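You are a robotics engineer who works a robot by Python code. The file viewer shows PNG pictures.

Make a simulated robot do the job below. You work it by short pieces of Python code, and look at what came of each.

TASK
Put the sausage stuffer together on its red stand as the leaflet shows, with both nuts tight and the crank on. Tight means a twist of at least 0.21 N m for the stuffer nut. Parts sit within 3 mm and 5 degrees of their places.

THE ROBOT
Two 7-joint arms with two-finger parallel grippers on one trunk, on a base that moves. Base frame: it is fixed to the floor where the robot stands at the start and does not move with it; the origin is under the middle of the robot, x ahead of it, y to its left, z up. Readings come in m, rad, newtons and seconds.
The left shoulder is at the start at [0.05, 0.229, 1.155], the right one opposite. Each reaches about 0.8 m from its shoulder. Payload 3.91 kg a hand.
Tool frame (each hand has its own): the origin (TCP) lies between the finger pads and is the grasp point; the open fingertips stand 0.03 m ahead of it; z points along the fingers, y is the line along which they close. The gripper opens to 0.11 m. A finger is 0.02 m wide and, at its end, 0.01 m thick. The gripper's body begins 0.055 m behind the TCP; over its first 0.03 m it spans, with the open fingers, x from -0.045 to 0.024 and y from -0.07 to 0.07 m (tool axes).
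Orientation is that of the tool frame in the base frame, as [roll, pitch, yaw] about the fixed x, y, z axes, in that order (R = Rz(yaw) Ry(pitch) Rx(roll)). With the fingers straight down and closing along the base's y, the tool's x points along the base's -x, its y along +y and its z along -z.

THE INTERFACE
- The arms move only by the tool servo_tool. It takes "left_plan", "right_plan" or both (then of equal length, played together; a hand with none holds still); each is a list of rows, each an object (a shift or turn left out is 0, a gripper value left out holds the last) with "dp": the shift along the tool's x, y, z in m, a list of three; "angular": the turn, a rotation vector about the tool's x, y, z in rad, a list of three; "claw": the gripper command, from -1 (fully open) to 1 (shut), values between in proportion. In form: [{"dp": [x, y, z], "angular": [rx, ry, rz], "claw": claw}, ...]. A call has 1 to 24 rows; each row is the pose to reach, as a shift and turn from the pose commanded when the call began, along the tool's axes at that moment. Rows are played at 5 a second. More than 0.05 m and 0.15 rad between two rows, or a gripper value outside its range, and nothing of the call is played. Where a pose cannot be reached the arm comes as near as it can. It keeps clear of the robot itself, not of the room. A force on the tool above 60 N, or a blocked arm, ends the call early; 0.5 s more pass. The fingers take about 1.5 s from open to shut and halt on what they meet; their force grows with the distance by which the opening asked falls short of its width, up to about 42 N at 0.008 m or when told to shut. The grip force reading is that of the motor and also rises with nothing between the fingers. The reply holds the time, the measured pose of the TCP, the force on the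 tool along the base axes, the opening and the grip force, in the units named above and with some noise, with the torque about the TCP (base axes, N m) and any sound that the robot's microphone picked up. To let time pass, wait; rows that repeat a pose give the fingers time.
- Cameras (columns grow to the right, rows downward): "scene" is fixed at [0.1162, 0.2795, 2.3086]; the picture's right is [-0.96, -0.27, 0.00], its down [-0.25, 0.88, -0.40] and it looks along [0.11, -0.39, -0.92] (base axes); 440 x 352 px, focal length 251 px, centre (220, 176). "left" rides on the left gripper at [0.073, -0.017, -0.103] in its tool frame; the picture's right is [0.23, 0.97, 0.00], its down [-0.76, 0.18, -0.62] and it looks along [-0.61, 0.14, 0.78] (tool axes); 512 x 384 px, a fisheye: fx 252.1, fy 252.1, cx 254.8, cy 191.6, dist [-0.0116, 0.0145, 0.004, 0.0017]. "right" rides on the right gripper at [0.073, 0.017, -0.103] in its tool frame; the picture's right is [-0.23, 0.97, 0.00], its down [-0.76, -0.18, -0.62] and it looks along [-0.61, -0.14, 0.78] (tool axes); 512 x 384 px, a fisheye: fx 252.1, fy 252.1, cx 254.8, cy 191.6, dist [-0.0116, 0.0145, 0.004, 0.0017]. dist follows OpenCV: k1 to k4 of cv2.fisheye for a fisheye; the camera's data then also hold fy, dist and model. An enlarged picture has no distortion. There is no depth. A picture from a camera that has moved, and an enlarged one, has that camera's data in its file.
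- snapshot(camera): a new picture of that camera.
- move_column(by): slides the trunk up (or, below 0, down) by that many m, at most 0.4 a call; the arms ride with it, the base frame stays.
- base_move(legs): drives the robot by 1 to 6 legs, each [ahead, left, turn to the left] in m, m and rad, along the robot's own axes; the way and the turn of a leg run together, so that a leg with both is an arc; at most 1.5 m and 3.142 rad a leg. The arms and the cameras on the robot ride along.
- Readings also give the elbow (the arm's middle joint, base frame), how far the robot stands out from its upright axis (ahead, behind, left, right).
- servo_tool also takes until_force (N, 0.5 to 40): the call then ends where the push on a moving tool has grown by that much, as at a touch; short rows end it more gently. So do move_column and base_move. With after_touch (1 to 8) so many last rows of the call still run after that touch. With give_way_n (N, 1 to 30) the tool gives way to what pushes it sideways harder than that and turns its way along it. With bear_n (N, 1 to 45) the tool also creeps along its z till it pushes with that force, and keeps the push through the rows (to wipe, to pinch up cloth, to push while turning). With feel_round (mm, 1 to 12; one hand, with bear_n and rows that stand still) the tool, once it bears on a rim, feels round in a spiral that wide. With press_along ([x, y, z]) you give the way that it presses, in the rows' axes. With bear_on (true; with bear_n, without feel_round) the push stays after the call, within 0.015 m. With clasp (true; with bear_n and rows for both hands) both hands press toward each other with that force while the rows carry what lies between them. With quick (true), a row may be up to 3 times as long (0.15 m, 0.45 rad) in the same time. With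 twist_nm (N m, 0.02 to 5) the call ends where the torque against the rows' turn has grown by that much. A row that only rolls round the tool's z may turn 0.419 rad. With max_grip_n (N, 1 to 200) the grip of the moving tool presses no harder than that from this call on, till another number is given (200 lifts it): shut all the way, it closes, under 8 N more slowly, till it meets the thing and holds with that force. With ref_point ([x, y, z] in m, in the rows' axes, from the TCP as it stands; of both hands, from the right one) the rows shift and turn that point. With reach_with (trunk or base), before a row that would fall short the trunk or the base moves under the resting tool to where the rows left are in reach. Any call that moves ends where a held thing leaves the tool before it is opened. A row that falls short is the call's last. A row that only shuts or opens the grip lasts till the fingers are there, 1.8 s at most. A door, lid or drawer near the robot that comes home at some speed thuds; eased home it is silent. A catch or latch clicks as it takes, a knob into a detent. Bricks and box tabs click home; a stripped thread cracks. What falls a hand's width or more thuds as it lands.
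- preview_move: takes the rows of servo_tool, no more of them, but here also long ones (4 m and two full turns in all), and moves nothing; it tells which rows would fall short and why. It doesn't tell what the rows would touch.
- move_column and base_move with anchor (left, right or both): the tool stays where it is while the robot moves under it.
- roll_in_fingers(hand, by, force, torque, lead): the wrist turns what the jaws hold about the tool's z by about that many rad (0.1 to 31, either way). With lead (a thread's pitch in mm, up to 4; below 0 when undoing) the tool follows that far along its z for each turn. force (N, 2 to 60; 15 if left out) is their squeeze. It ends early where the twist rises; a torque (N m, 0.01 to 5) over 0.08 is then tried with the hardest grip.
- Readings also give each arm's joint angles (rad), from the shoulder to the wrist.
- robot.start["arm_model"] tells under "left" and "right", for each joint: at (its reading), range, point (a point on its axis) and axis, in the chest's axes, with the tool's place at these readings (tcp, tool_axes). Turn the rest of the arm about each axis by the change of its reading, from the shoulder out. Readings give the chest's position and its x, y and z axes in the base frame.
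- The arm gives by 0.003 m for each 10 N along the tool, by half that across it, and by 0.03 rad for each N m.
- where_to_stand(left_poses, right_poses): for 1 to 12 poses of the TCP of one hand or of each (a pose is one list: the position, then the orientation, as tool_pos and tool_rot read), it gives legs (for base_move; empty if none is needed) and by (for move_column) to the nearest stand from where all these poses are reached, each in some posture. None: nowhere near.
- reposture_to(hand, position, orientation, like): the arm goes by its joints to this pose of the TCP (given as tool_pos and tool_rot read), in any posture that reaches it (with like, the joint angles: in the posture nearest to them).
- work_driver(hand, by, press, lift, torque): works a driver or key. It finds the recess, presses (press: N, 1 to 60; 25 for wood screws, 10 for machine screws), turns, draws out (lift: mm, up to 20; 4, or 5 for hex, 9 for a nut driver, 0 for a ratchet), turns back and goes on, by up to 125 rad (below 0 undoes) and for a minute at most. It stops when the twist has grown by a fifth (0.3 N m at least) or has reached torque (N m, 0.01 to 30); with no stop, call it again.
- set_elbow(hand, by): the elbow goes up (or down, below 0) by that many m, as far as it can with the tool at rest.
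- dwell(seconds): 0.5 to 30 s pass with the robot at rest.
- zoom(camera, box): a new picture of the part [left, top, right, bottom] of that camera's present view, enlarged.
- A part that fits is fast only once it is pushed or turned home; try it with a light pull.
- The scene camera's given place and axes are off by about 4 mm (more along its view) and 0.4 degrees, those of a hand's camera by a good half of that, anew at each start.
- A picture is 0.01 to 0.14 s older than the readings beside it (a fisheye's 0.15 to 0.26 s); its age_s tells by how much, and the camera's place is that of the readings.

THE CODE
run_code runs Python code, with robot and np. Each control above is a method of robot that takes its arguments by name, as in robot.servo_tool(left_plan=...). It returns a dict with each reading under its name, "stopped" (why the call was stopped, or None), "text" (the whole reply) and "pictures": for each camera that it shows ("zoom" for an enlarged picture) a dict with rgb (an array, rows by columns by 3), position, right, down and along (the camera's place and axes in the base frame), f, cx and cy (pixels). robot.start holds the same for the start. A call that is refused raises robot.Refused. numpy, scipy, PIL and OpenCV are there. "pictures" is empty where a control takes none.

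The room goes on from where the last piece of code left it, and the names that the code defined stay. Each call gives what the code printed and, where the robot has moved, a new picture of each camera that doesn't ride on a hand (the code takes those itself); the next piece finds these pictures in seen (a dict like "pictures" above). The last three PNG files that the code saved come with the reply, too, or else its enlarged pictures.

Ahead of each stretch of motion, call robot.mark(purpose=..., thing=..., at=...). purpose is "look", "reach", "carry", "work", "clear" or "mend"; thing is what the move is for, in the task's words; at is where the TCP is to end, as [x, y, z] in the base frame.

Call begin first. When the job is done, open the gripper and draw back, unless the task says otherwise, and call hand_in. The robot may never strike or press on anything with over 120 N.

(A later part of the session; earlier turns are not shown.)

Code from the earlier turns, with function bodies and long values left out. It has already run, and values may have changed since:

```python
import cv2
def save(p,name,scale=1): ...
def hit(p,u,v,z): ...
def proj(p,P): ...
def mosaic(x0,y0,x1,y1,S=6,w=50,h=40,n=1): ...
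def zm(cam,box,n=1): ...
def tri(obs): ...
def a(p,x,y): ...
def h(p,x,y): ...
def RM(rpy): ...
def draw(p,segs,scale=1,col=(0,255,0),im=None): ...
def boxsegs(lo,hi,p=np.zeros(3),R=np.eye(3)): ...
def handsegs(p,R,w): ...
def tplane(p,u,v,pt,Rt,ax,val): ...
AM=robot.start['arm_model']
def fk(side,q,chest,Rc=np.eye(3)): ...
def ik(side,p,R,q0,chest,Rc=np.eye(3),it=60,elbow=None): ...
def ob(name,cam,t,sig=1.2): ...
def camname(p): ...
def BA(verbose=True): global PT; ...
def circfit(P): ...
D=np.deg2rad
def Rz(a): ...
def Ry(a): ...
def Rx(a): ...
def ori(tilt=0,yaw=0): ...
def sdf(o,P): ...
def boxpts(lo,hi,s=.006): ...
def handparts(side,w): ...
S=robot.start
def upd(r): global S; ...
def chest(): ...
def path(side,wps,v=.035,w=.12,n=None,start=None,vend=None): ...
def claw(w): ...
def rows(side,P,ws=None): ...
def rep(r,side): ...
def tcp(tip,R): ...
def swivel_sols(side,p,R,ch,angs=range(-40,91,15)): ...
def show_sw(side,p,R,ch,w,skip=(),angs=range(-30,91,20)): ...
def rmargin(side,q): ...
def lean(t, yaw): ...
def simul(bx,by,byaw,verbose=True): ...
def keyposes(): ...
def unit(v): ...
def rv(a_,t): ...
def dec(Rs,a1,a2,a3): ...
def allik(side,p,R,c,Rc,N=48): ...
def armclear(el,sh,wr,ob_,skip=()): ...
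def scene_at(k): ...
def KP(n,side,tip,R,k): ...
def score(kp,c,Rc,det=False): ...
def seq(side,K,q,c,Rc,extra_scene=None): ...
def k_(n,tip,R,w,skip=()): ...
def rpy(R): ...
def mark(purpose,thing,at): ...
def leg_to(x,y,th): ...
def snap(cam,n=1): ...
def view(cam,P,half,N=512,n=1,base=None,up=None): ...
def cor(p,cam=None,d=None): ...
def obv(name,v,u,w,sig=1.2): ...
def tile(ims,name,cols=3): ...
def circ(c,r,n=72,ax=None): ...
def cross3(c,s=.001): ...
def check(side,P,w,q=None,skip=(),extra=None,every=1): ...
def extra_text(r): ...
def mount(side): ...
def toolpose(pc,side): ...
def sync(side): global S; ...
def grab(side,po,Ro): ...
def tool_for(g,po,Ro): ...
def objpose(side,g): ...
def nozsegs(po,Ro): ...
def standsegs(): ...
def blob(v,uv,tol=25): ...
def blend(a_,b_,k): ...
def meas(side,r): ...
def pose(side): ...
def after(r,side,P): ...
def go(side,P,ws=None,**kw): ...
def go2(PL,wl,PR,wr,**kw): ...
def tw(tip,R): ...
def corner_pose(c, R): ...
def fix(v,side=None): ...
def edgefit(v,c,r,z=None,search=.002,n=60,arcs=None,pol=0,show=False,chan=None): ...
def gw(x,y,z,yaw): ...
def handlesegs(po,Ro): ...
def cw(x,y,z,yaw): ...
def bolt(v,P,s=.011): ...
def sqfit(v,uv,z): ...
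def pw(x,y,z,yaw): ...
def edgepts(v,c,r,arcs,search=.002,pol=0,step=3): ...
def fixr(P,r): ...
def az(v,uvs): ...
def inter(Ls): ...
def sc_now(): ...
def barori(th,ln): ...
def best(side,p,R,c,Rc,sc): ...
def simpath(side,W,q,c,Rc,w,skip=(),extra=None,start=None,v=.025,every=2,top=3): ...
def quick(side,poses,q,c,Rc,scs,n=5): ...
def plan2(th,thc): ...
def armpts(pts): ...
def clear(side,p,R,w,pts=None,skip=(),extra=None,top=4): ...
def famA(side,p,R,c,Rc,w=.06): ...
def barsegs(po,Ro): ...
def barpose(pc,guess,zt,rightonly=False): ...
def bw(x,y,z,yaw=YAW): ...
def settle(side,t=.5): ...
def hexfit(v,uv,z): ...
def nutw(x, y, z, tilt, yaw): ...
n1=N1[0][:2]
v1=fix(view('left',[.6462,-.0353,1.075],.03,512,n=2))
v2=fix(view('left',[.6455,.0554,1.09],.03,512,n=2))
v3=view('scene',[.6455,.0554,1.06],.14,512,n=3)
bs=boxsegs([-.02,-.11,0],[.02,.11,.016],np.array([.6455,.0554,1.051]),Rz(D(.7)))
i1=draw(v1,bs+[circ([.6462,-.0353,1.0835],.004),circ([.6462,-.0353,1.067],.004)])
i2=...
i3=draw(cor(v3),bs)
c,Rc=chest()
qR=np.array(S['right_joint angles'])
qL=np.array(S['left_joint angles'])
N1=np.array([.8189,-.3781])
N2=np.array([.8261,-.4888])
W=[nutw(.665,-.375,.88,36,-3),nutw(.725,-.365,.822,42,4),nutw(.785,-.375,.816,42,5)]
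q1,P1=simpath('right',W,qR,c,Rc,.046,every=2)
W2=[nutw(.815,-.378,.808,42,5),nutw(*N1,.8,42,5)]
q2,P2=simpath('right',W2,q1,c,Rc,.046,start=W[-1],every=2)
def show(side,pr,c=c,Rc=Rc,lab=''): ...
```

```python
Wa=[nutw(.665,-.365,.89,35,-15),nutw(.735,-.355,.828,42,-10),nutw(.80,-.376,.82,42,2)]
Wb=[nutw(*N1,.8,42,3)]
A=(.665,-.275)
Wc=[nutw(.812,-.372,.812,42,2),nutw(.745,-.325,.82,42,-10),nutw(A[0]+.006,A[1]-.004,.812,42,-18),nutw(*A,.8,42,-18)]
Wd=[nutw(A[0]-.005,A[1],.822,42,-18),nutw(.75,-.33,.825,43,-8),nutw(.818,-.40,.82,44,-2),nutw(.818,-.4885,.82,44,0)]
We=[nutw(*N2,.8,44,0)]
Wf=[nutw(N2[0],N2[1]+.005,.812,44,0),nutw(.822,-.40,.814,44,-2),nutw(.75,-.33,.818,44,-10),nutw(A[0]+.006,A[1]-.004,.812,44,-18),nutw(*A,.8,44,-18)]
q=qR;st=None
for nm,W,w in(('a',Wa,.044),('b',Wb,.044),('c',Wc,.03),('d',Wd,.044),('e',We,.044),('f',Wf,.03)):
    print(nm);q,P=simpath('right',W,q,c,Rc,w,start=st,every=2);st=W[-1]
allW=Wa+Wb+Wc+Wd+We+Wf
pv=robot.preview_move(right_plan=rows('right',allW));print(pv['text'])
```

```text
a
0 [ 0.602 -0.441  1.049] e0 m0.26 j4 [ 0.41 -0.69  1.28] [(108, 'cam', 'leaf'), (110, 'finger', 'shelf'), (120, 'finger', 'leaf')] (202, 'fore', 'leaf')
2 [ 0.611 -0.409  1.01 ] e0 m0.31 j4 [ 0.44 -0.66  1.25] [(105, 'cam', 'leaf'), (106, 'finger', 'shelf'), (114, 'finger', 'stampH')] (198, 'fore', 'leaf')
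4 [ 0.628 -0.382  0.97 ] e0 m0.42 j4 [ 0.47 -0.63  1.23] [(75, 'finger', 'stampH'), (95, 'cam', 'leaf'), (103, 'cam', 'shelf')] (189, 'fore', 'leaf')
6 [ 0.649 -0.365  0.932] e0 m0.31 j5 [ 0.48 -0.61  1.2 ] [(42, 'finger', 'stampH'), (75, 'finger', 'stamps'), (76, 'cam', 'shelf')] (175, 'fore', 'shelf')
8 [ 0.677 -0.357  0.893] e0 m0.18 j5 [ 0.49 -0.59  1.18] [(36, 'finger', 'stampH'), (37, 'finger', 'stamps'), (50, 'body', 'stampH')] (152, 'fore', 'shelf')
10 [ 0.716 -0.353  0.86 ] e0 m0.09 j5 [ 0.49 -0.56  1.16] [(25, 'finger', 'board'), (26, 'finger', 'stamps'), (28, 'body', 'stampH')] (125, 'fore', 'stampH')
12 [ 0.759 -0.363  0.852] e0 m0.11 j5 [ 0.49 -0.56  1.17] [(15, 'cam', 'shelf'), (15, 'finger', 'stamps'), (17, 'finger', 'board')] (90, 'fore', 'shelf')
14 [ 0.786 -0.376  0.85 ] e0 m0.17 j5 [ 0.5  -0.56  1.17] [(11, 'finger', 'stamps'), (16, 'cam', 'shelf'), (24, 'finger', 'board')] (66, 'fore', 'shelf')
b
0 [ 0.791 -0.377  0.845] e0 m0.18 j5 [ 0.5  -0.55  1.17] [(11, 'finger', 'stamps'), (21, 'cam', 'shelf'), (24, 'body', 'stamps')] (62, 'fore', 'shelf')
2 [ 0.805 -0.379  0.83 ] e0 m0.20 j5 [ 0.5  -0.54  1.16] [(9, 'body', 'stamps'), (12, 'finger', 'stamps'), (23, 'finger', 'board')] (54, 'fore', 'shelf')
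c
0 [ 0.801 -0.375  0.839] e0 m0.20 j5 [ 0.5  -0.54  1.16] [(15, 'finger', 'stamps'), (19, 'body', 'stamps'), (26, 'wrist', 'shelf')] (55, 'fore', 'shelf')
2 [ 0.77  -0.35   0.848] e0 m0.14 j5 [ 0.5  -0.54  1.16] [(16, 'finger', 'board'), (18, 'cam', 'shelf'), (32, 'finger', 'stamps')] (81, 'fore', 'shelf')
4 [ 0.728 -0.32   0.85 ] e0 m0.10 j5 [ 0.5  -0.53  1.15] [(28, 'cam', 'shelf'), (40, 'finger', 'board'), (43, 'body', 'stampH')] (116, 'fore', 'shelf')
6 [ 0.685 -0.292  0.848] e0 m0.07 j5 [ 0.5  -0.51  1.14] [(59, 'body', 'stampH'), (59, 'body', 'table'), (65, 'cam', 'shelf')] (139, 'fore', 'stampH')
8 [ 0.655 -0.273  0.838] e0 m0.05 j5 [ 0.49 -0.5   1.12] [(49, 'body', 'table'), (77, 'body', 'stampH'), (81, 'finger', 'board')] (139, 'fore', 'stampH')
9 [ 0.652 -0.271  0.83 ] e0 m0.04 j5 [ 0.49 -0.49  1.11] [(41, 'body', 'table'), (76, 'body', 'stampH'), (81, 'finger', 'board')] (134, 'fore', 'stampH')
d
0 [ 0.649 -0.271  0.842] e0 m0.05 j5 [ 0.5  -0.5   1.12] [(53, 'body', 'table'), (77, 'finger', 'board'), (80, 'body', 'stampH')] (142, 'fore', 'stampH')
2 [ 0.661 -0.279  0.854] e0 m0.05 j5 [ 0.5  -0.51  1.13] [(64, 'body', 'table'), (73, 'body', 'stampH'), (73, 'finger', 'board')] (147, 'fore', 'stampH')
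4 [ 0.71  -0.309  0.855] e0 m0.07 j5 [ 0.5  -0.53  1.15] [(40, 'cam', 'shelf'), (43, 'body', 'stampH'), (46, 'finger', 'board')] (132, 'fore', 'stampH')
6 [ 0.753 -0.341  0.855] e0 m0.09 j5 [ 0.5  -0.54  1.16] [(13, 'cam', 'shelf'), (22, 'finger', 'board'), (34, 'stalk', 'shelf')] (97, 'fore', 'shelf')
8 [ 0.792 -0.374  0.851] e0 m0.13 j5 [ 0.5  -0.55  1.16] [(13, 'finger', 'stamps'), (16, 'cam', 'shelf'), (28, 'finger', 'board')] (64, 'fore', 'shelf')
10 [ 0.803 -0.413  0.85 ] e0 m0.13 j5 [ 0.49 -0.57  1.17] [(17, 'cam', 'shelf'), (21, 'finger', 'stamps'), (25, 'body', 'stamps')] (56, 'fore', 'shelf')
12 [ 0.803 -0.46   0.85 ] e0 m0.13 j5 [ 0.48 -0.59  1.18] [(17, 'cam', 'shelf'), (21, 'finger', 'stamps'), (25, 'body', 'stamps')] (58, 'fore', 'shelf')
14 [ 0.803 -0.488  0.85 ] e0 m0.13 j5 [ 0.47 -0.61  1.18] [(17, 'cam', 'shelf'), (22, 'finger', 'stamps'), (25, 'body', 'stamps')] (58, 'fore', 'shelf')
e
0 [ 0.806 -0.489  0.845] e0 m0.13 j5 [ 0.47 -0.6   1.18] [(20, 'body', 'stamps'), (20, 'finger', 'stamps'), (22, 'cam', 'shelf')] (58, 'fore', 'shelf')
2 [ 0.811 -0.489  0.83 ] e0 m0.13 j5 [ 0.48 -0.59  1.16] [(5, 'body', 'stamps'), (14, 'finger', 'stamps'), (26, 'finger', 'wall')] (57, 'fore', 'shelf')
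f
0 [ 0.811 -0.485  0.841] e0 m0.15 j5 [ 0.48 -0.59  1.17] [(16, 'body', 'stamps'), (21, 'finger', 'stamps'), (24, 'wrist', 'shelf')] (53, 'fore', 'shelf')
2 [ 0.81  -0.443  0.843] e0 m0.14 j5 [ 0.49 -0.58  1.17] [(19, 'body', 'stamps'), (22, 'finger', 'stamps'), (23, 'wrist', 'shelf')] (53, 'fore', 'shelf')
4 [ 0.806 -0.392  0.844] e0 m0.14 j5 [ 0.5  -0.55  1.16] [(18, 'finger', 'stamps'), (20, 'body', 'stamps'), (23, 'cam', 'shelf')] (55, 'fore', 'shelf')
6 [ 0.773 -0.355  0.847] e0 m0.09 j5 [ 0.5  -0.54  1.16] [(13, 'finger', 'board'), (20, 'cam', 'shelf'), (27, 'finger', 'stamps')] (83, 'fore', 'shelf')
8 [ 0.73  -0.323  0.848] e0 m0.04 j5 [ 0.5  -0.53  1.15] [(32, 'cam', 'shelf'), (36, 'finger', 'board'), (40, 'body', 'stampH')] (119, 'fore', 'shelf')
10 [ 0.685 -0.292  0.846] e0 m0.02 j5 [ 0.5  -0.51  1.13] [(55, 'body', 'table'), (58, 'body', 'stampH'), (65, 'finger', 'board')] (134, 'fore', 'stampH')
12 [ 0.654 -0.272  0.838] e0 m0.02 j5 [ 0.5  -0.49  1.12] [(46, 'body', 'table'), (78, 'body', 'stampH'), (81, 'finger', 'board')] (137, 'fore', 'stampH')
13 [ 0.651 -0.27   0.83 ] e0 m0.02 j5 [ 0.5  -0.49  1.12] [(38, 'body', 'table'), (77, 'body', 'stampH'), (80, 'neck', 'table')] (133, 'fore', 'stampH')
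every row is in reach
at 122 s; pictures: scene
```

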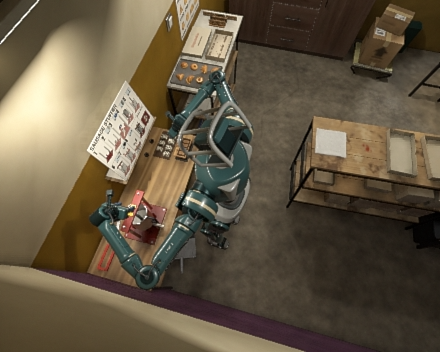

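```python
SR=np.array([.6460,-.0347]);SL=np.array([.6442,.1451])
for A,yw in(((.655,-.27),-20),):
    Rl=ori(0,yw-60)
    W=[tw([.635,-.03,1.15],ori(15,-86)),tw([.635,-.16,1.08],ori(3,-82)),tw([A[0]-.003,A[1]+.005,.90],Rl),tw([*A,.803],Rl)]
    q,P=simpath('left',W,qL,c,Rc,.05,every=3);qA=q
    W2=[tw([A[0]-.003,A[1]+.005,.90],Rl),tw([.635,-.15,1.07],Rl),tw([.643,-.06,1.105],Rl),tw([*SR,1.095],Rl),tw([*SR,1.069],Rl)]
    q,P=simpath('left',W2,q,c,Rc,.03,every=3,start=W[-1]);print(np.round(q,2))
    W3=[tw([A[0]-.003,A[1]+.005,.90],Rl),tw([.635,-.15,1.08],Rl),tw([.64,.0,1.135],Rl),tw([.643,.11,1.13],Rl),tw([*SL,1.095],Rl),tw([*SL,1.069],Rl)]
    q,P=simpath('left',W3,qA,c,Rc,.03,every=3,start=W[-1]);print(np.round(q,2))
    print(robot.preview_move(left_plan=rows('left',W+W2+W2[::-1][1:]+[W[-1]]+W3))['text'])
```

```text
0 [0.642 0.059 1.171] e0 m0.54 j4 [0.39 0.31 1.29] [(34, 'finger', 'spindle'), (35, 'elbow', 'wallL'), (52, 'upper', 'wallL')] (35, 'elbow', 'wallL')
3 [ 0.635 -0.012  1.179] e0 m0.44 j4 [0.45 0.28 1.33] [(66, 'elbow', 'wallL'), (68, 'finger', 'studR'), (69, 'finger', 'spindle')] (66, 'elbow', 'wallL')
6 [ 0.635 -0.083  1.162] e0 m0.45 j4 [0.51 0.23 1.36] [(59, 'body', 'leaf'), (61, 'finger', 'studR'), (66, 'finger', 'barP')] (115, 'fore', 'leaf')
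9 [ 0.635 -0.147  1.12 ] e0 m0.53 j4 [0.56 0.15 1.37] [(58, 'body', 'leaf'), (62, 'wrist', 'leaf'), (67, 'cam', 'leaf')] (89, 'fore', 'leaf')
12 [ 0.638 -0.197  1.069] e0 m0.58 j3 [0.59 0.09 1.35] [(55, 'body', 'leaf'), (58, 'wrist', 'leaf'), (62, 'cam', 'leaf')] (83, 'fore', 'leaf')
15 [ 0.645 -0.241  1.004] e0 m0.53 j3 [0.61 0.03 1.32] [(41, 'body', 'shelf'), (47, 'body', 'leaf'), (50, 'wrist', 'leaf')] (74, 'fore', 'leaf')
18 [ 0.652 -0.265  0.934] e0 m0.47 j3 [ 0.61 -0.    1.27] [(32, 'body', 'shelf'), (37, 'cam', 'shelf'), (41, 'body', 'leaf')] (67, 'fore', 'leaf')
21 [ 0.654 -0.27   0.861] e0 m0.41 j3 [ 0.6  -0.03  1.22] [(33, 'wrist', 'shelf'), (41, 'wrist', 'leaf'), (48, 'neck', 'shelf')] (60, 'fore', 'shelf')
23 [ 0.655 -0.27   0.833] e0 m0.39 j3 [ 0.6  -0.03  1.2 ] [(32, 'wrist', 'shelf'), (44, 'wrist', 'leaf'), (53, 'neck', 'shelf')] (57, 'fore', 'studR')
0 [ 0.655 -0.27   0.843] e0 m0.40 j3 [ 0.6  -0.03  1.21] [(32, 'wrist', 'shelf'), (42, 'wrist', 'leaf'), (50, 'neck', 'shelf')] (58, 'fore', 'shelf')
3 [ 0.653 -0.266  0.915] e0 m0.45 j3 [ 0.61 -0.01  1.26] [(31, 'body', 'shelf'), (37, 'cam', 'shelf'), (42, 'wrist', 'leaf')] (67, 'fore', 'leaf')
6 [ 0.647 -0.249  0.985] e0 m0.51 j3 [0.61 0.02 1.3 ] [(36, 'body', 'shelf'), (44, 'body', 'leaf'), (48, 'wrist', 'leaf')] (71, 'fore', 'leaf')
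9 [ 0.639 -0.204  1.051] e0 m0.55 j3 [0.6  0.07 1.35] [(52, 'body', 'leaf'), (56, 'wrist', 'leaf'), (58, 'cam', 'leaf')] (80, 'fore', 'leaf')
12 [ 0.635 -0.15   1.1  ] e0 m0.56 j4 [0.57 0.13 1.37] [(57, 'body', 'leaf'), (60, 'wrist', 'leaf'), (62, 'cam', 'leaf')] (86, 'fore', 'leaf')
15 [ 0.641 -0.082  1.132] e0 m0.49 j4 [0.53 0.19 1.37] [(36, 'finger', 'barP'), (36, 'finger', 'studR'), (51, 'body', 'leaf')] (92, 'fore', 'leaf')
18 [ 0.646 -0.035  1.108] e0 m0.46 j4 [0.51 0.23 1.35] [(10, 'finger', 'barP'), (10, 'finger', 'studR'), (27, 'finger', 'postR')] (112, 'fore', 'leaf')
19 [ 0.646 -0.035  1.099] e0 m0.46 j4 [0.51 0.23 1.35] [(1, 'finger', 'barP'), (10, 'finger', 'studR'), (18, 'finger', 'postR')] (112, 'fore', 'leaf')
[ 2.04  0.94 -2.07  2.05 -1.38  1.35 -0.22]
0 [ 0.655 -0.27   0.843] e0 m0.40 j3 [ 0.6  -0.03  1.21] [(32, 'wrist', 'shelf'), (42, 'wrist', 'leaf'), (50, 'neck', 'shelf')] (58, 'fore', 'shelf')
3 [ 0.653 -0.266  0.916] e0 m0.46 j3 [ 0.61 -0.01  1.26] [(31, 'body', 'shelf'), (37, 'cam', 'shelf'), (42, 'wrist', 'leaf')] (67, 'fore', 'leaf')
6 [ 0.647 -0.249  0.987] e0 m0.51 j3 [0.61 0.02 1.31] [(36, 'body', 'shelf'), (44, 'body', 'leaf'), (48, 'wrist', 'leaf')] (71, 'fore', 'leaf')
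9 [ 0.64  -0.206  1.056] e0 m0.56 j3 [0.6  0.07 1.35] [(52, 'body', 'leaf'), (55, 'wrist', 'leaf'), (58, 'cam', 'leaf')] (80, 'fore', 'leaf')
12 [ 0.635 -0.154  1.107] e0 m0.57 j4 [0.57 0.13 1.37] [(57, 'body', 'leaf'), (60, 'wrist', 'leaf'), (62, 'cam', 'leaf')] (86, 'fore', 'leaf')
15 [ 0.637 -0.091  1.143] e0 m0.50 j4 [0.54 0.19 1.38] [(49, 'finger', 'studR'), (50, 'finger', 'barP'), (55, 'body', 'leaf')] (93, 'fore', 'leaf')
18 [ 0.639 -0.016  1.164] e0 m0.46 j4 [0.49 0.25 1.36] [(51, 'finger', 'studR'), (56, 'finger', 'spindle'), (58, 'cam', 'leaf')] (104, 'elbow', 'wallL')
21 [0.642 0.061 1.164] e0 m0.39 j6 [0.44 0.29 1.33] [(25, 'finger', 'spindle'), (59, 'finger', 'brassP'), (62, 'elbow', 'wallL')] (62, 'elbow', 'wallL')
24 [0.644 0.131 1.148] e0 m0.33 j6 [0.4  0.31 1.3 ] [(35, 'finger', 'studL'), (39, 'elbow', 'wallL'), (50, 'finger', 'barP')] (39, 'elbow', 'wallL')
27 [0.644 0.145 1.099] e0 m0.44 j3 [0.4  0.31 1.29] [(1, 'finger', 'barP'), (11, 'finger', 'studL'), (18, 'finger', 'postL')] (35, 'elbow', 'wallL')
[ 2.16  1.46 -2.13  1.99 -1.51  1.57 -0.73]
every row is in reach
at 122 s; pictures: scene
```

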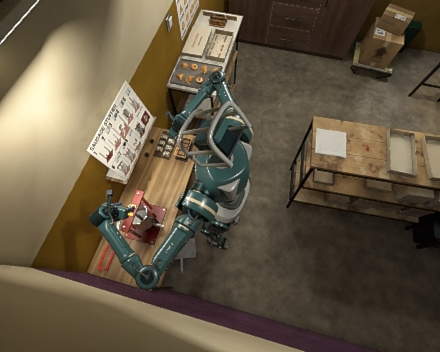

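```python
import os,glob
print(robot.start['pictures'].keys())
v1=view('left',[.80,-.10,1.0],.14,512,n=2)
v2=view('right',[.82,-.35,.96],.16,512,n=2)
v3=view('scene',[.80,-.15,1.0],.16,512,n=3)
tile([v1,v2,v3],'t.png')
ims=[cv2.resize(np.asarray(p['rgb']).astype(np.uint8),(768,576)) for k,p in robot.start['pictures'].items() if k!='scene']
if ims: tile(ims,'t2.png',cols=2)
print(sorted(glob.glob('*.png'),key=os.path.getmtime))
```

```text
dict_keys(['scene', 'right', 'left'])
['z0.png', 'z1.png', 'z2.png', 'm.png', 'c.png', 'b.png', 'a.png', 'sc.png', 'r.png', 'l.png', 't.png', 't2.png']
at 122 s; pictures: t.png, t2.png
```

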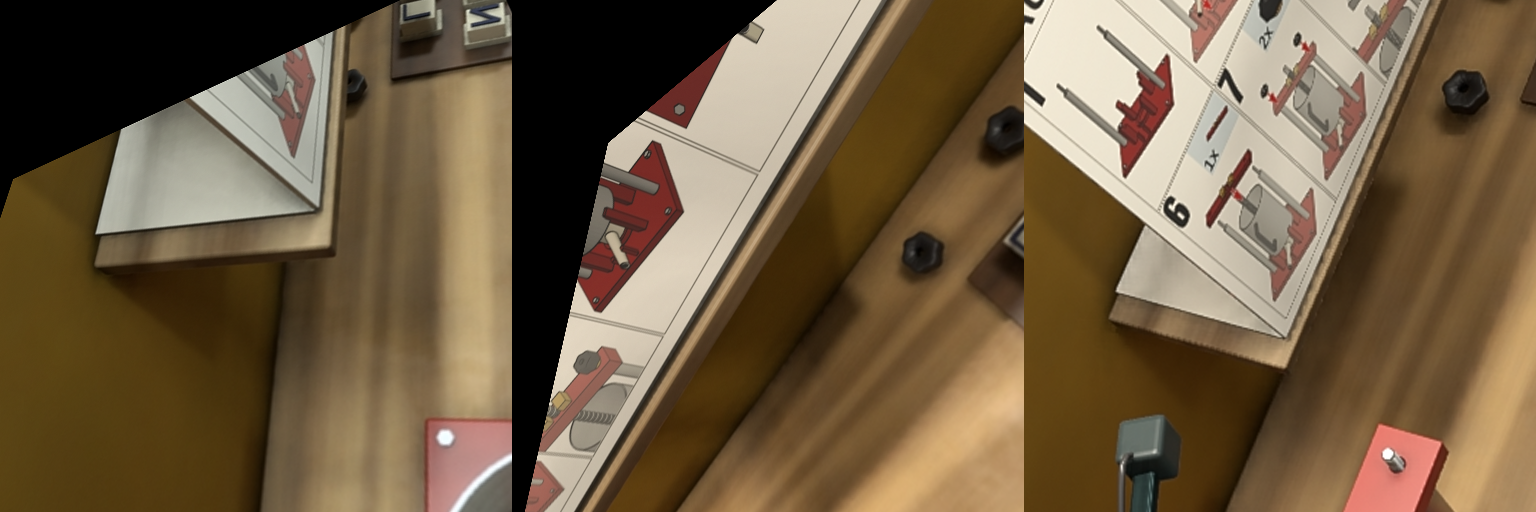

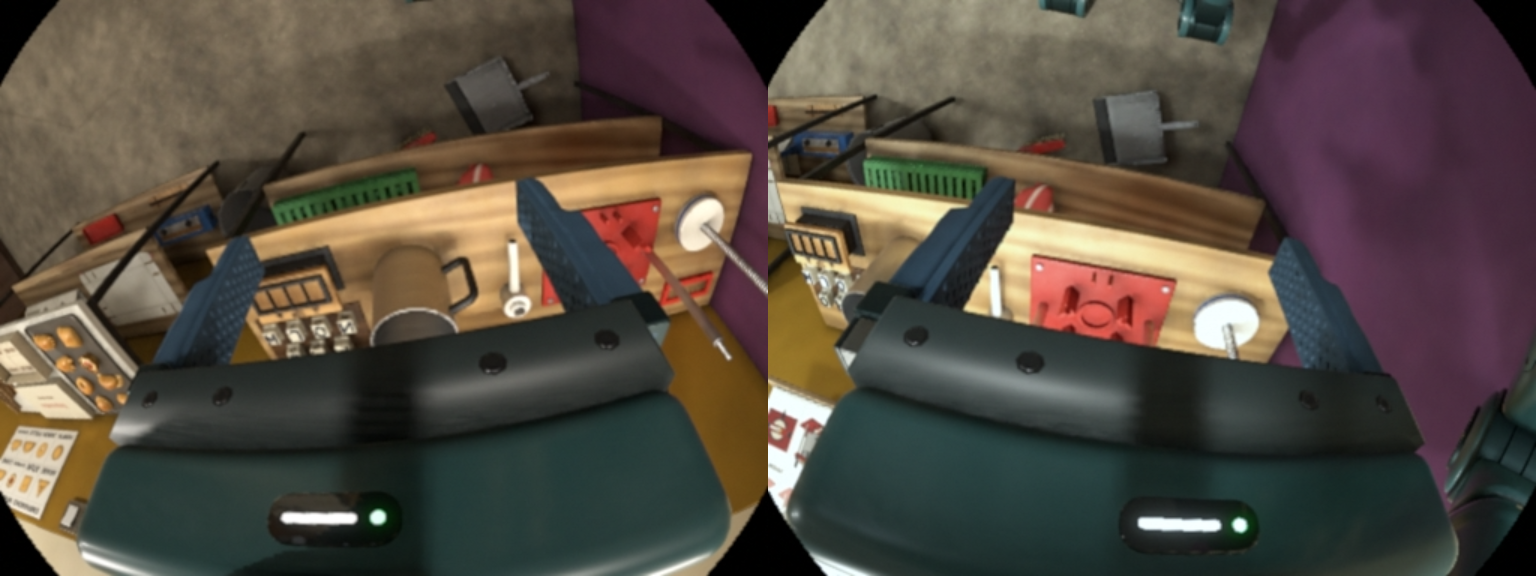

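```python
Wa=[nutw(.665,-.365,.89,35,-15),nutw(.735,-.355,.826,41,-10),nutw(.765,-.364,.82,41,-4)]
mark('reach','first stuffer nut',nutw(*N1,.8,41,3)[0])
P=path('right',Wa,v=.03);print(len(P))
r=go('right',P+[P[-1]],.044)
b=snap('right');save(b,'r.png',2)
v1=fix(view('right',[*N1,.81],.03,512,n=2));v2=fix(view('right',[*N2,.81],.03,512,n=2))
def nutsegs(c,a,z0=.8,h=.016):
    t=D(a+np.arange(7)*60);H=np.c_[np.cos(t),np.sin(t),0*t]*.0167
    return [H+[c[0],c[1],z0+h],H+[c[0],c[1],z0],circ([c[0],c[1],z0+h],.004)]
tile([v1,v2,draw(v1,nutsegs(N1,5)),draw(v2,nutsegs(N2,.6))],'t.png',cols=2)
```

```text
12
t 125.2 stopped None pos [ 0.7502 -0.3648  0.8498] rot [3.136, -0.717, -0.066] F [0.3, 0.3, -0.5] T [-0.02, -0.02, -0.03] w 0.0439 grip 0.0 elb [0.495, -0.564, 1.1623] q [1.232, 0.346, -2.021, 1.421, -2.749, 0.88, 1.709] chest [0.2161, -0.1996, 1.2695]
  >> ["right joints allow a turn about the tool's z of: [1.571, -5.236]", 'stops so far: 1']
   right meas-aim mm [-1.5  0.  -0.8] mrad [-3.3 -1.  -0.4]
at 125 s; pictures: scene, r.png, t.png
```

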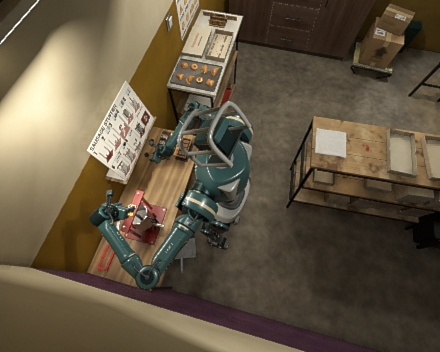

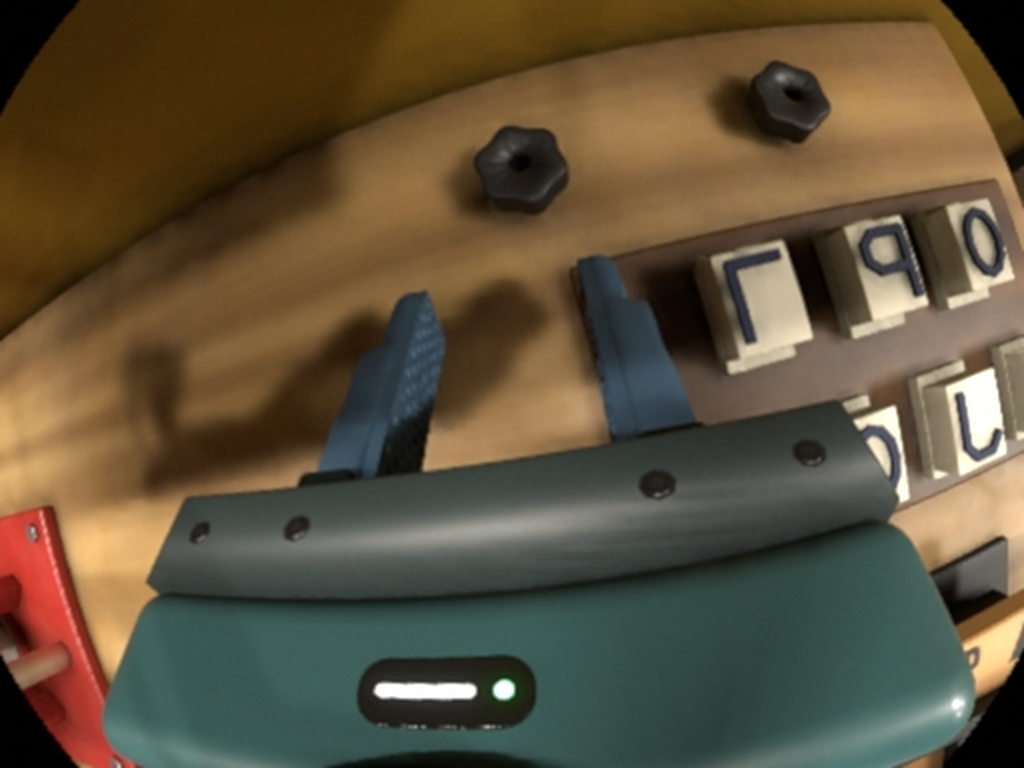

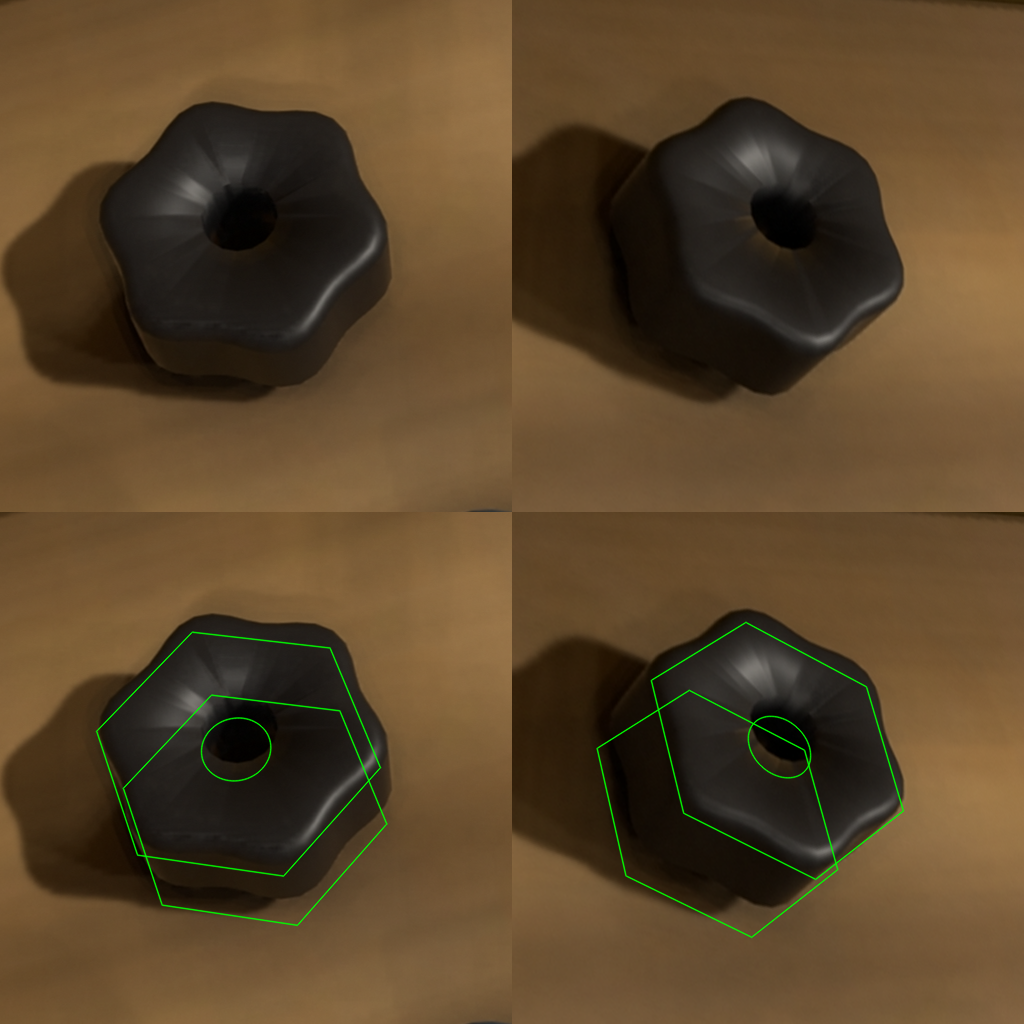

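```python
settle('right')
print(type(n1),n1 if not isinstance(n1,dict) else n1.keys())
print({k:np.round(v,4) if not isinstance(v,(tuple,list,dict)) else v for k,v in PT.items()})
v1=fix(view('right',[*N1,.812],.025,700,n=4));v2=fix(view('right',[*N2,.812],.025,700,n=4))
def gam(v,g=.5): 
    q=dict(v);q['rgb']=(255*(v['rgb']/255.)**g).astype(np.uint8);return q
tile([gam(v1),gam(v2)],'t.png',cols=2)
VN1=[v1];VN2=[v2]
print(v1['position'],v2['position'])
```

```text
meas-EST [-1.3  0.1 -0.4] [-1.2 -1.  -1. ] F [0.2, 0.1, 0.7]
<class 'numpy.ndarray'> [ 0.8189 -0.3781]
{'BL': array([0.7243, 0.1571, 0.8162]), 'BR': array([ 0.7271, -0.0435,  0.8162]), 'FL': array([0.5639, 0.1544, 0.8161]), 'FR': array([ 0.5666, -0.0459,  0.816 ]), 'Lsh': array([0.6442, 0.1451, 1.051 ]), 'Lstud': array([0.6442, 0.1451, 1.0833]), 'Rsh': array([ 0.6463, -0.0354,  1.051 ]), 'Rstud': array([ 0.6462, -0.0353,  1.0834]), 'barL': array([0.8188, 0.0258, 0.8173]), 'barR': array([ 0.8213, -0.1546,  0.8173]), 'dust': array([0.3875, 0.1095, 0.0234]), 'dust2': array([ 0.4684, -0.0903, -0.0177]), 'gasket': array([ 0.8093, -0.231 ,  0.8062]), 'handleBot': array([ 0.5953, -0.2336,  0.8441]), 'handleTop': array([ 0.5971, -0.2339,  0.9312]), 'hub': array([0.7899, 0.1633, 0.8189]), 'leafcorner': array([ 0.7565, -0.5158,  1.0526]), 'leafshelf': array([ 0.7524, -0.538 ,  1.0454]), 'nozsh': array([ 0.6996, -0.1162,  0.8416]), 'noztip': array([ 0.5788, -0.1186,  0.824 ]), 'noztop': array([ 0.6995, -0.1161,  0.8554]), 'nut1': array([ 0.8192, -0.3788,  0.8161]), 'nut2': array([ 0.8261, -0.4888,  0.8161]), 'pegL': array([0.5639, 0.0668, 0.8353]), 'pegR': array([0.5637, 0.0414, 0.836 ]), 'pistonbase': array([0.6089, 0.2731, 0.8274]), 'plateFL': array([0.5496, 0.1673, 0.8112]), 'ring': array([0.6456, 0.0555, 0.8187]), 'shelfc':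 array([0.4965, 0.3798, 0.5202]), 'spindle_sh': array([0.609 , 0.273 , 1.0184]), 'tablecorner': array([0.48  , 0.3997, 0.8016]), 'tablecornerB': array([0.8579, 0.4075, 0.8016])}
[ 0.7366 -0.3802  0.9766] [ 0.7366 -0.3802  0.9766]
at 126 s; pictures: scene, t.png
```

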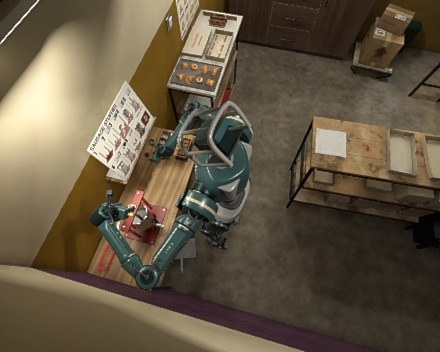

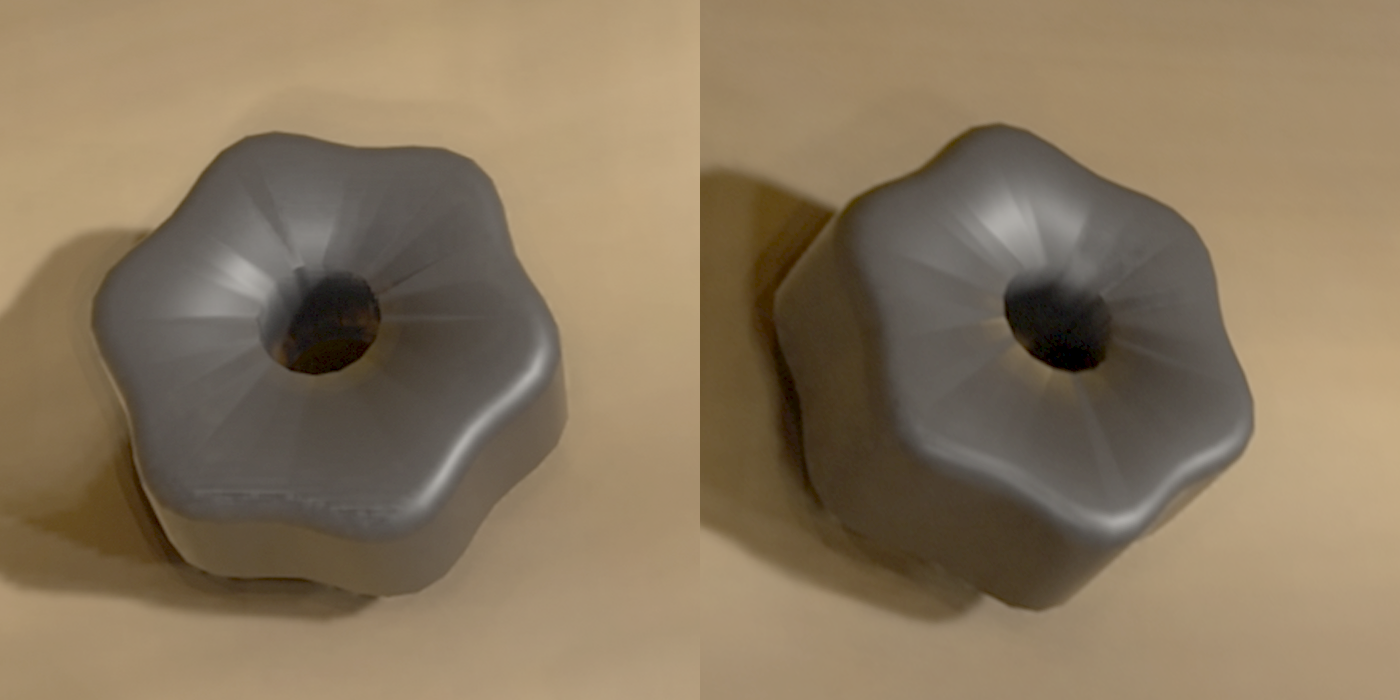

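```python
from scipy.optimize import least_squares
def star(c,a,z,r0=.0158,am=.001,n=120):
    t=np.linspace(0,2*np.pi,n+1);r=r0+am*np.cos(6*(t-D(a)));return np.c_[c[0]+r*np.cos(t),c[1]+r*np.sin(t),0*t+z]
def nutmask(v):
    im=cv2.GaussianBlur(v['rgb'].astype(np.float32),(0,0),1.5);rb=(im[...,2]+1)/(im[...,0]+1)
    return rb
ims=[]
for v in(v1,v2):
    rb=nutmask(v);ims.append(cv2.cvtColor(np.clip(rb*220,0,255).astype(np.uint8),cv2.COLOR_GRAY2RGB))
# outline points picked by eye
top1=[(275,132),(240,141),(170,219),(105,276),(92,315),(365,146),(440,148),(480,166),(515,252),(553,320)]
bot1=[(400,595),(430,589),(305,581),(215,575),(490,513),(563,432)]
top2=[(300,124),(272,130),(222,173),(165,192),(400,177),(478,210),(510,260),(521,320),(551,395),(552,432)]
bot2=[(335,610),(300,603),(230,560),(135,520),(77,310),(78,340)]
def dcurve(uv,pts):
    a=uv[:-1];b=uv[1:];out=[]
    for p in np.array(pts,float):
        t=np.clip(((p-a)*(b-a)).sum(1)/((b-a)**2).sum(1),0,1);d=np.linalg.norm(a+t[:,None]*(b-a)-p,axis=1);out.append(d.min())
    return np.array(out)
def res(x):
    h,r0,am=x[6:9]/1000;o=[]
    for v,y,tp,bt,hc in((v1,x[0:3],top1,bot1,(319,320)),(v2,x[3:6],top2,bot2,(358,322))):
        cc=y[:2]/1000
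        o+=list(dcurve(proj(v,star(cc,y[2],.8+h-.0005,r0,am)),tp))+list(dcurve(proj(v,star(cc,y[2],.8005,r0,am)),bt))+list(proj(v,[*cc,.8+h])[0]-hc)
    return o
s=least_squares(res,[821,-378,5,828,-489,1,14,15.8,1]);print(np.round(s.x,2),np.round(s.fun,1))
x=s.x;h,r0,am=x[6:9]/1000
tile([draw(gam(v),[star(y[:2]/1000,y[2],.8+h,r0,am),star(y[:2]/1000,y[2],.8,r0,am),circ([*(y[:2]/1000),.8+h],.0042)]) for v,y in((v1,x[:3]),(v2,x[3:6]))],'t.png',cols=2)
```

```text
[ 821.21 -378.24    6.4   828.57 -490.85    1.01   13.16   15.91    1.11] [ 1.3  0.   0.   1.9  1.   2.3  0.   1.1  1.8  0.6  0.4  2.1  3.7  2.   1.1  1.3  1.8  2.8  0.9  1.9  3.8  0.9  0.7  1.5  2.1  2.2  1.9  2.   1.8  1.5  2.
  0.4  1.3  0.3 -1.2 -0.2]
at 126 s; pictures: t.png
```

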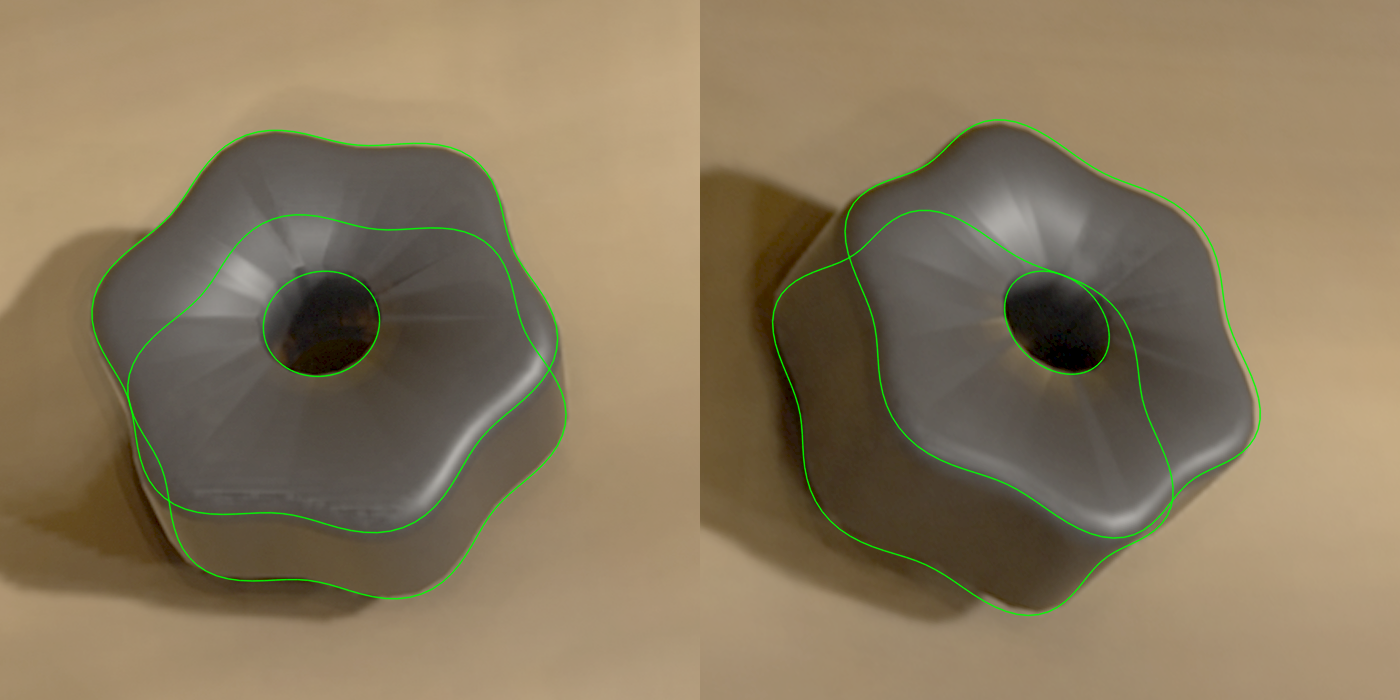

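```python
N1=np.array([.8207,-.3782]);N2=np.array([.828,-.4903]);ZT=.801
Wb=[nutw(.80,-.3775,.816,41,4),nutw(*N1,ZT,41,6)]
q,_=simpath('right',Wb,np.array(S['right_joint angles']),*chest(),.044,every=1)
mark('reach','first stuffer nut',Wb[-1][0])
P=path('right',Wb,v=.018)
r=go('right',P+[P[-1]]*2,[.044]*(len(P)+1)+[0])
b=snap('right');save(b,'r.png',2)
v=fix(view('right',[*N1,.812],.035,700,n=2));p,R=pose('right')
tile([gam(v,.6),draw(gam(v,.6),[star(N1,6,.815),star(N1,6,.801)]+handsegs(p,R,r['right_width'])[:24])],'t.png',cols=2)
```

```text
0 [ 0.759 -0.367  0.85 ] e0 m0.13 j5 [ 0.49 -0.56  1.17] [(10, 'finger', 'stamps'), (15, 'finger', 'board'), (16, 'cam', 'shelf')] (88, 'fore', 'shelf')
1 [ 0.774 -0.375  0.849] e0 m0.17 j5 [ 0.49 -0.56  1.17] [(6, 'finger', 'stamps'), (15, 'finger', 'board'), (18, 'cam', 'shelf')] (74, 'fore', 'shelf')
2 [ 0.791 -0.379  0.845] e0 m0.22 j5 [ 0.5  -0.56  1.17] [(12, 'finger', 'stamps'), (21, 'cam', 'shelf'), (25, 'body', 'stamps')] (60, 'fore', 'shelf')
3 [ 0.803 -0.38   0.836] e0 m0.26 j5 [ 0.5  -0.55  1.17] [(15, 'body', 'stamps'), (15, 'finger', 'stamps'), (23, 'wrist', 'shelf')] (51, 'fore', 'shelf')
4 [ 0.808 -0.38   0.832] e0 m0.27 j5 [ 0.5  -0.54  1.16] [(11, 'body', 'stamps'), (16, 'finger', 'stamps'), (22, 'wrist', 'shelf')] (48, 'fore', 'shelf')
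t 128.0 stopped None pos [ 0.8072 -0.3784  0.833 ] rot [-3.138, -0.712, 0.105] F [-0.2, 0.8, 0.4] T [-0.03, -0.01, 0.0] w 0.0315 grip 41.7 elb [0.5006, -0.5403, 1.1659] q [1.243, 0.267, -2.086, 1.094, -2.588, 0.508, 1.456] chest [0.2161, -0.1996, 1.2693]
  >> ["right joints allow a turn about the tool's z of: [2.443, -5.061]", 'stops so far: 1']
   right meas-aim mm [-0.2  1.8  0.7] mrad [2.2 4.4 1.6]
at 128 s; pictures: scene, r.png, t.png
```

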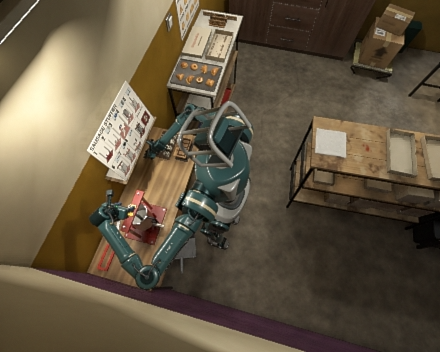

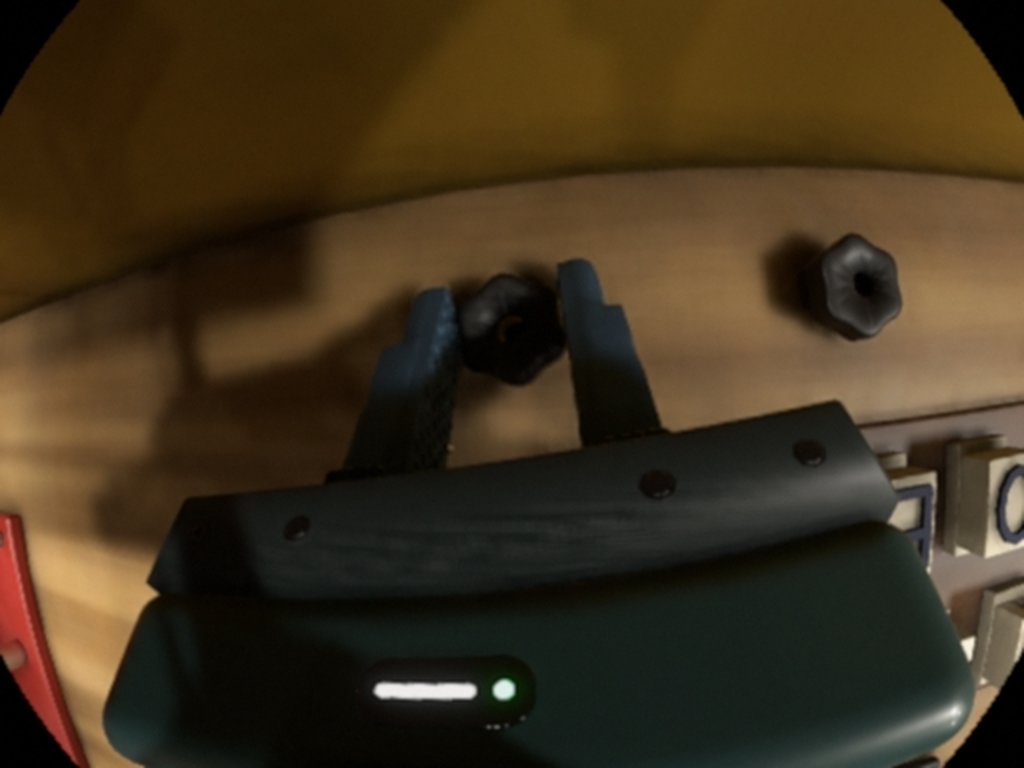

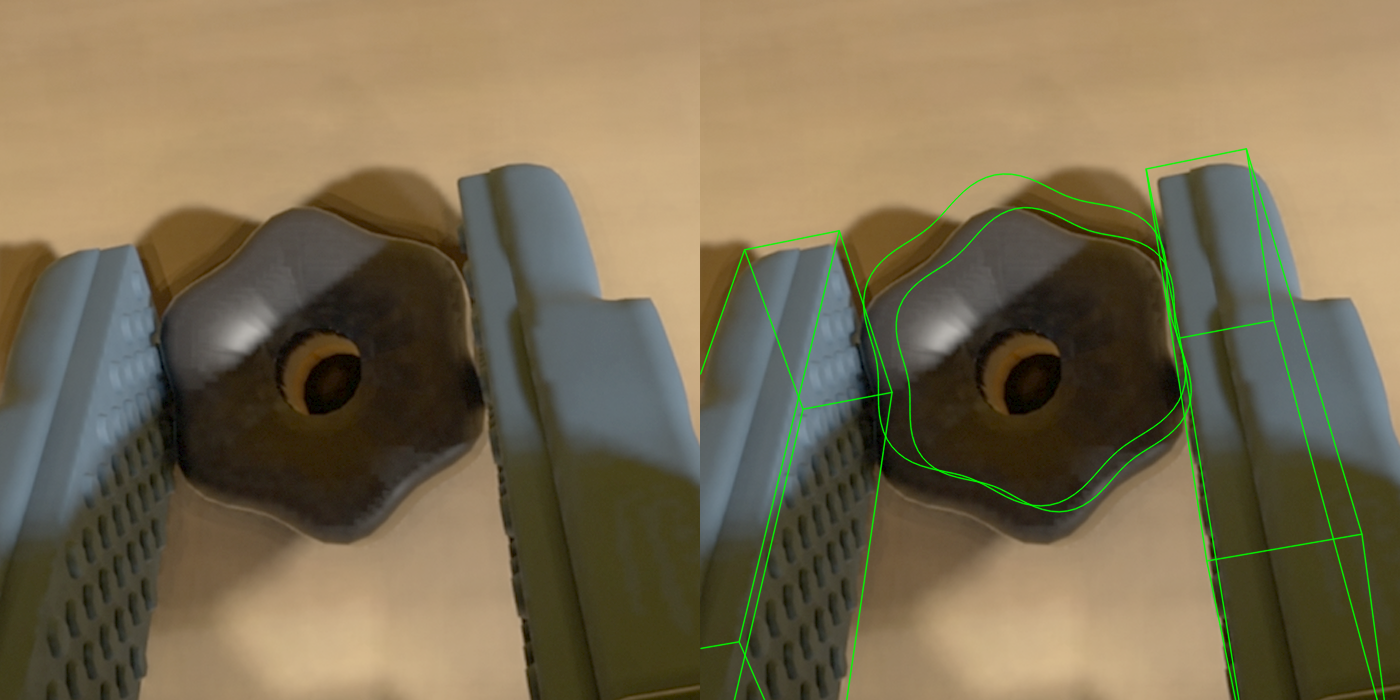

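```python
print(hit(v,318,372,.815))
A=np.array([.655,-.27])
Wc=[nutw(.814,-.373,.813,41,5),nutw(.745,-.322,.82,41,-10),nutw(A[0]+.008,A[1]-.005,.814,41,-20),nutw(*A,ZT-.0005,41,-20)]
q,P=simpath('right',Wc,np.array(S['right_joint angles']),*chest(),.032,every=2)
mark('carry','first stuffer nut',Wc[-1][0])
P=path('right',Wc,v=.025)
r=go('right',P+[P[-1]],0)
b=snap('right');save(b,'r.png',2)
v=fix(view('right',[*A,.812],.035,700,n=2));p,R=pose('right')
tile([gam(v,.6),draw(gam(v,.6),[star(A,-20,.815),star(A,-20,.801)]+handsegs(p,R,r['right_width'])[:24])],'t.png',cols=2)
```

```text
[ 0.8172 -0.3777  0.815 ]
0 [ 0.804 -0.376  0.841] e0 m0.27 j5 [ 0.5  -0.55  1.17] [(19, 'finger', 'stamps'), (20, 'body', 'stamps'), (20, 'wrist', 'shelf')] (49, 'fore', 'shelf')
2 [ 0.774 -0.353  0.849] e0 m0.18 j5 [ 0.5  -0.55  1.16] [(15, 'finger', 'board'), (18, 'cam', 'shelf'), (28, 'finger', 'stamps')] (74, 'fore', 'shelf')
4 [ 0.736 -0.322  0.851] e0 m0.13 j5 [ 0.5  -0.53  1.15] [(21, 'cam', 'shelf'), (37, 'finger', 'board'), (42, 'stalk', 'shelf')] (107, 'fore', 'shelf')
6 [ 0.695 -0.296  0.85 ] e0 m0.10 j5 [ 0.5  -0.52  1.14] [(53, 'cam', 'shelf'), (55, 'body', 'stampH'), (61, 'finger', 'board')] (139, 'fore', 'stampH')
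8 [ 0.656 -0.274  0.846] e0 m0.08 j5 [ 0.5  -0.5   1.12] [(58, 'body', 'table'), (79, 'body', 'stampH'), (80, 'finger', 'board')] (146, 'fore', 'stampH')
10 [ 0.643 -0.266  0.831] e0 m0.06 j5 [ 0.49 -0.49  1.11] [(43, 'body', 'table'), (83, 'body', 'stampH'), (85, 'finger', 'board')] (138, 'fore', 'stampH')
t 130.6 stopped None pos [ 0.6442 -0.2664  0.832 ] rot [3.139, -0.721, -0.348] F [1.5, -0.8, 5.6] T [0.0, -0.1, 0.0] w 0.0315 grip 42.0 elb [0.5019, -0.4862, 1.1243] q [1.108, 0.086, -2.056, 1.534, -2.765, 1.401, 2.121] chest [0.2158, -0.1997, 1.2691]
  >> ["right joints allow a turn about the tool's z of: [0.873, -5.411]", 'stops so far: 1']
   right meas-aim mm [ 1.2 -0.9  1.6] mrad [-3.3 -4.5 -0.1]
at 131 s; pictures: scene, r.png, t.png
```

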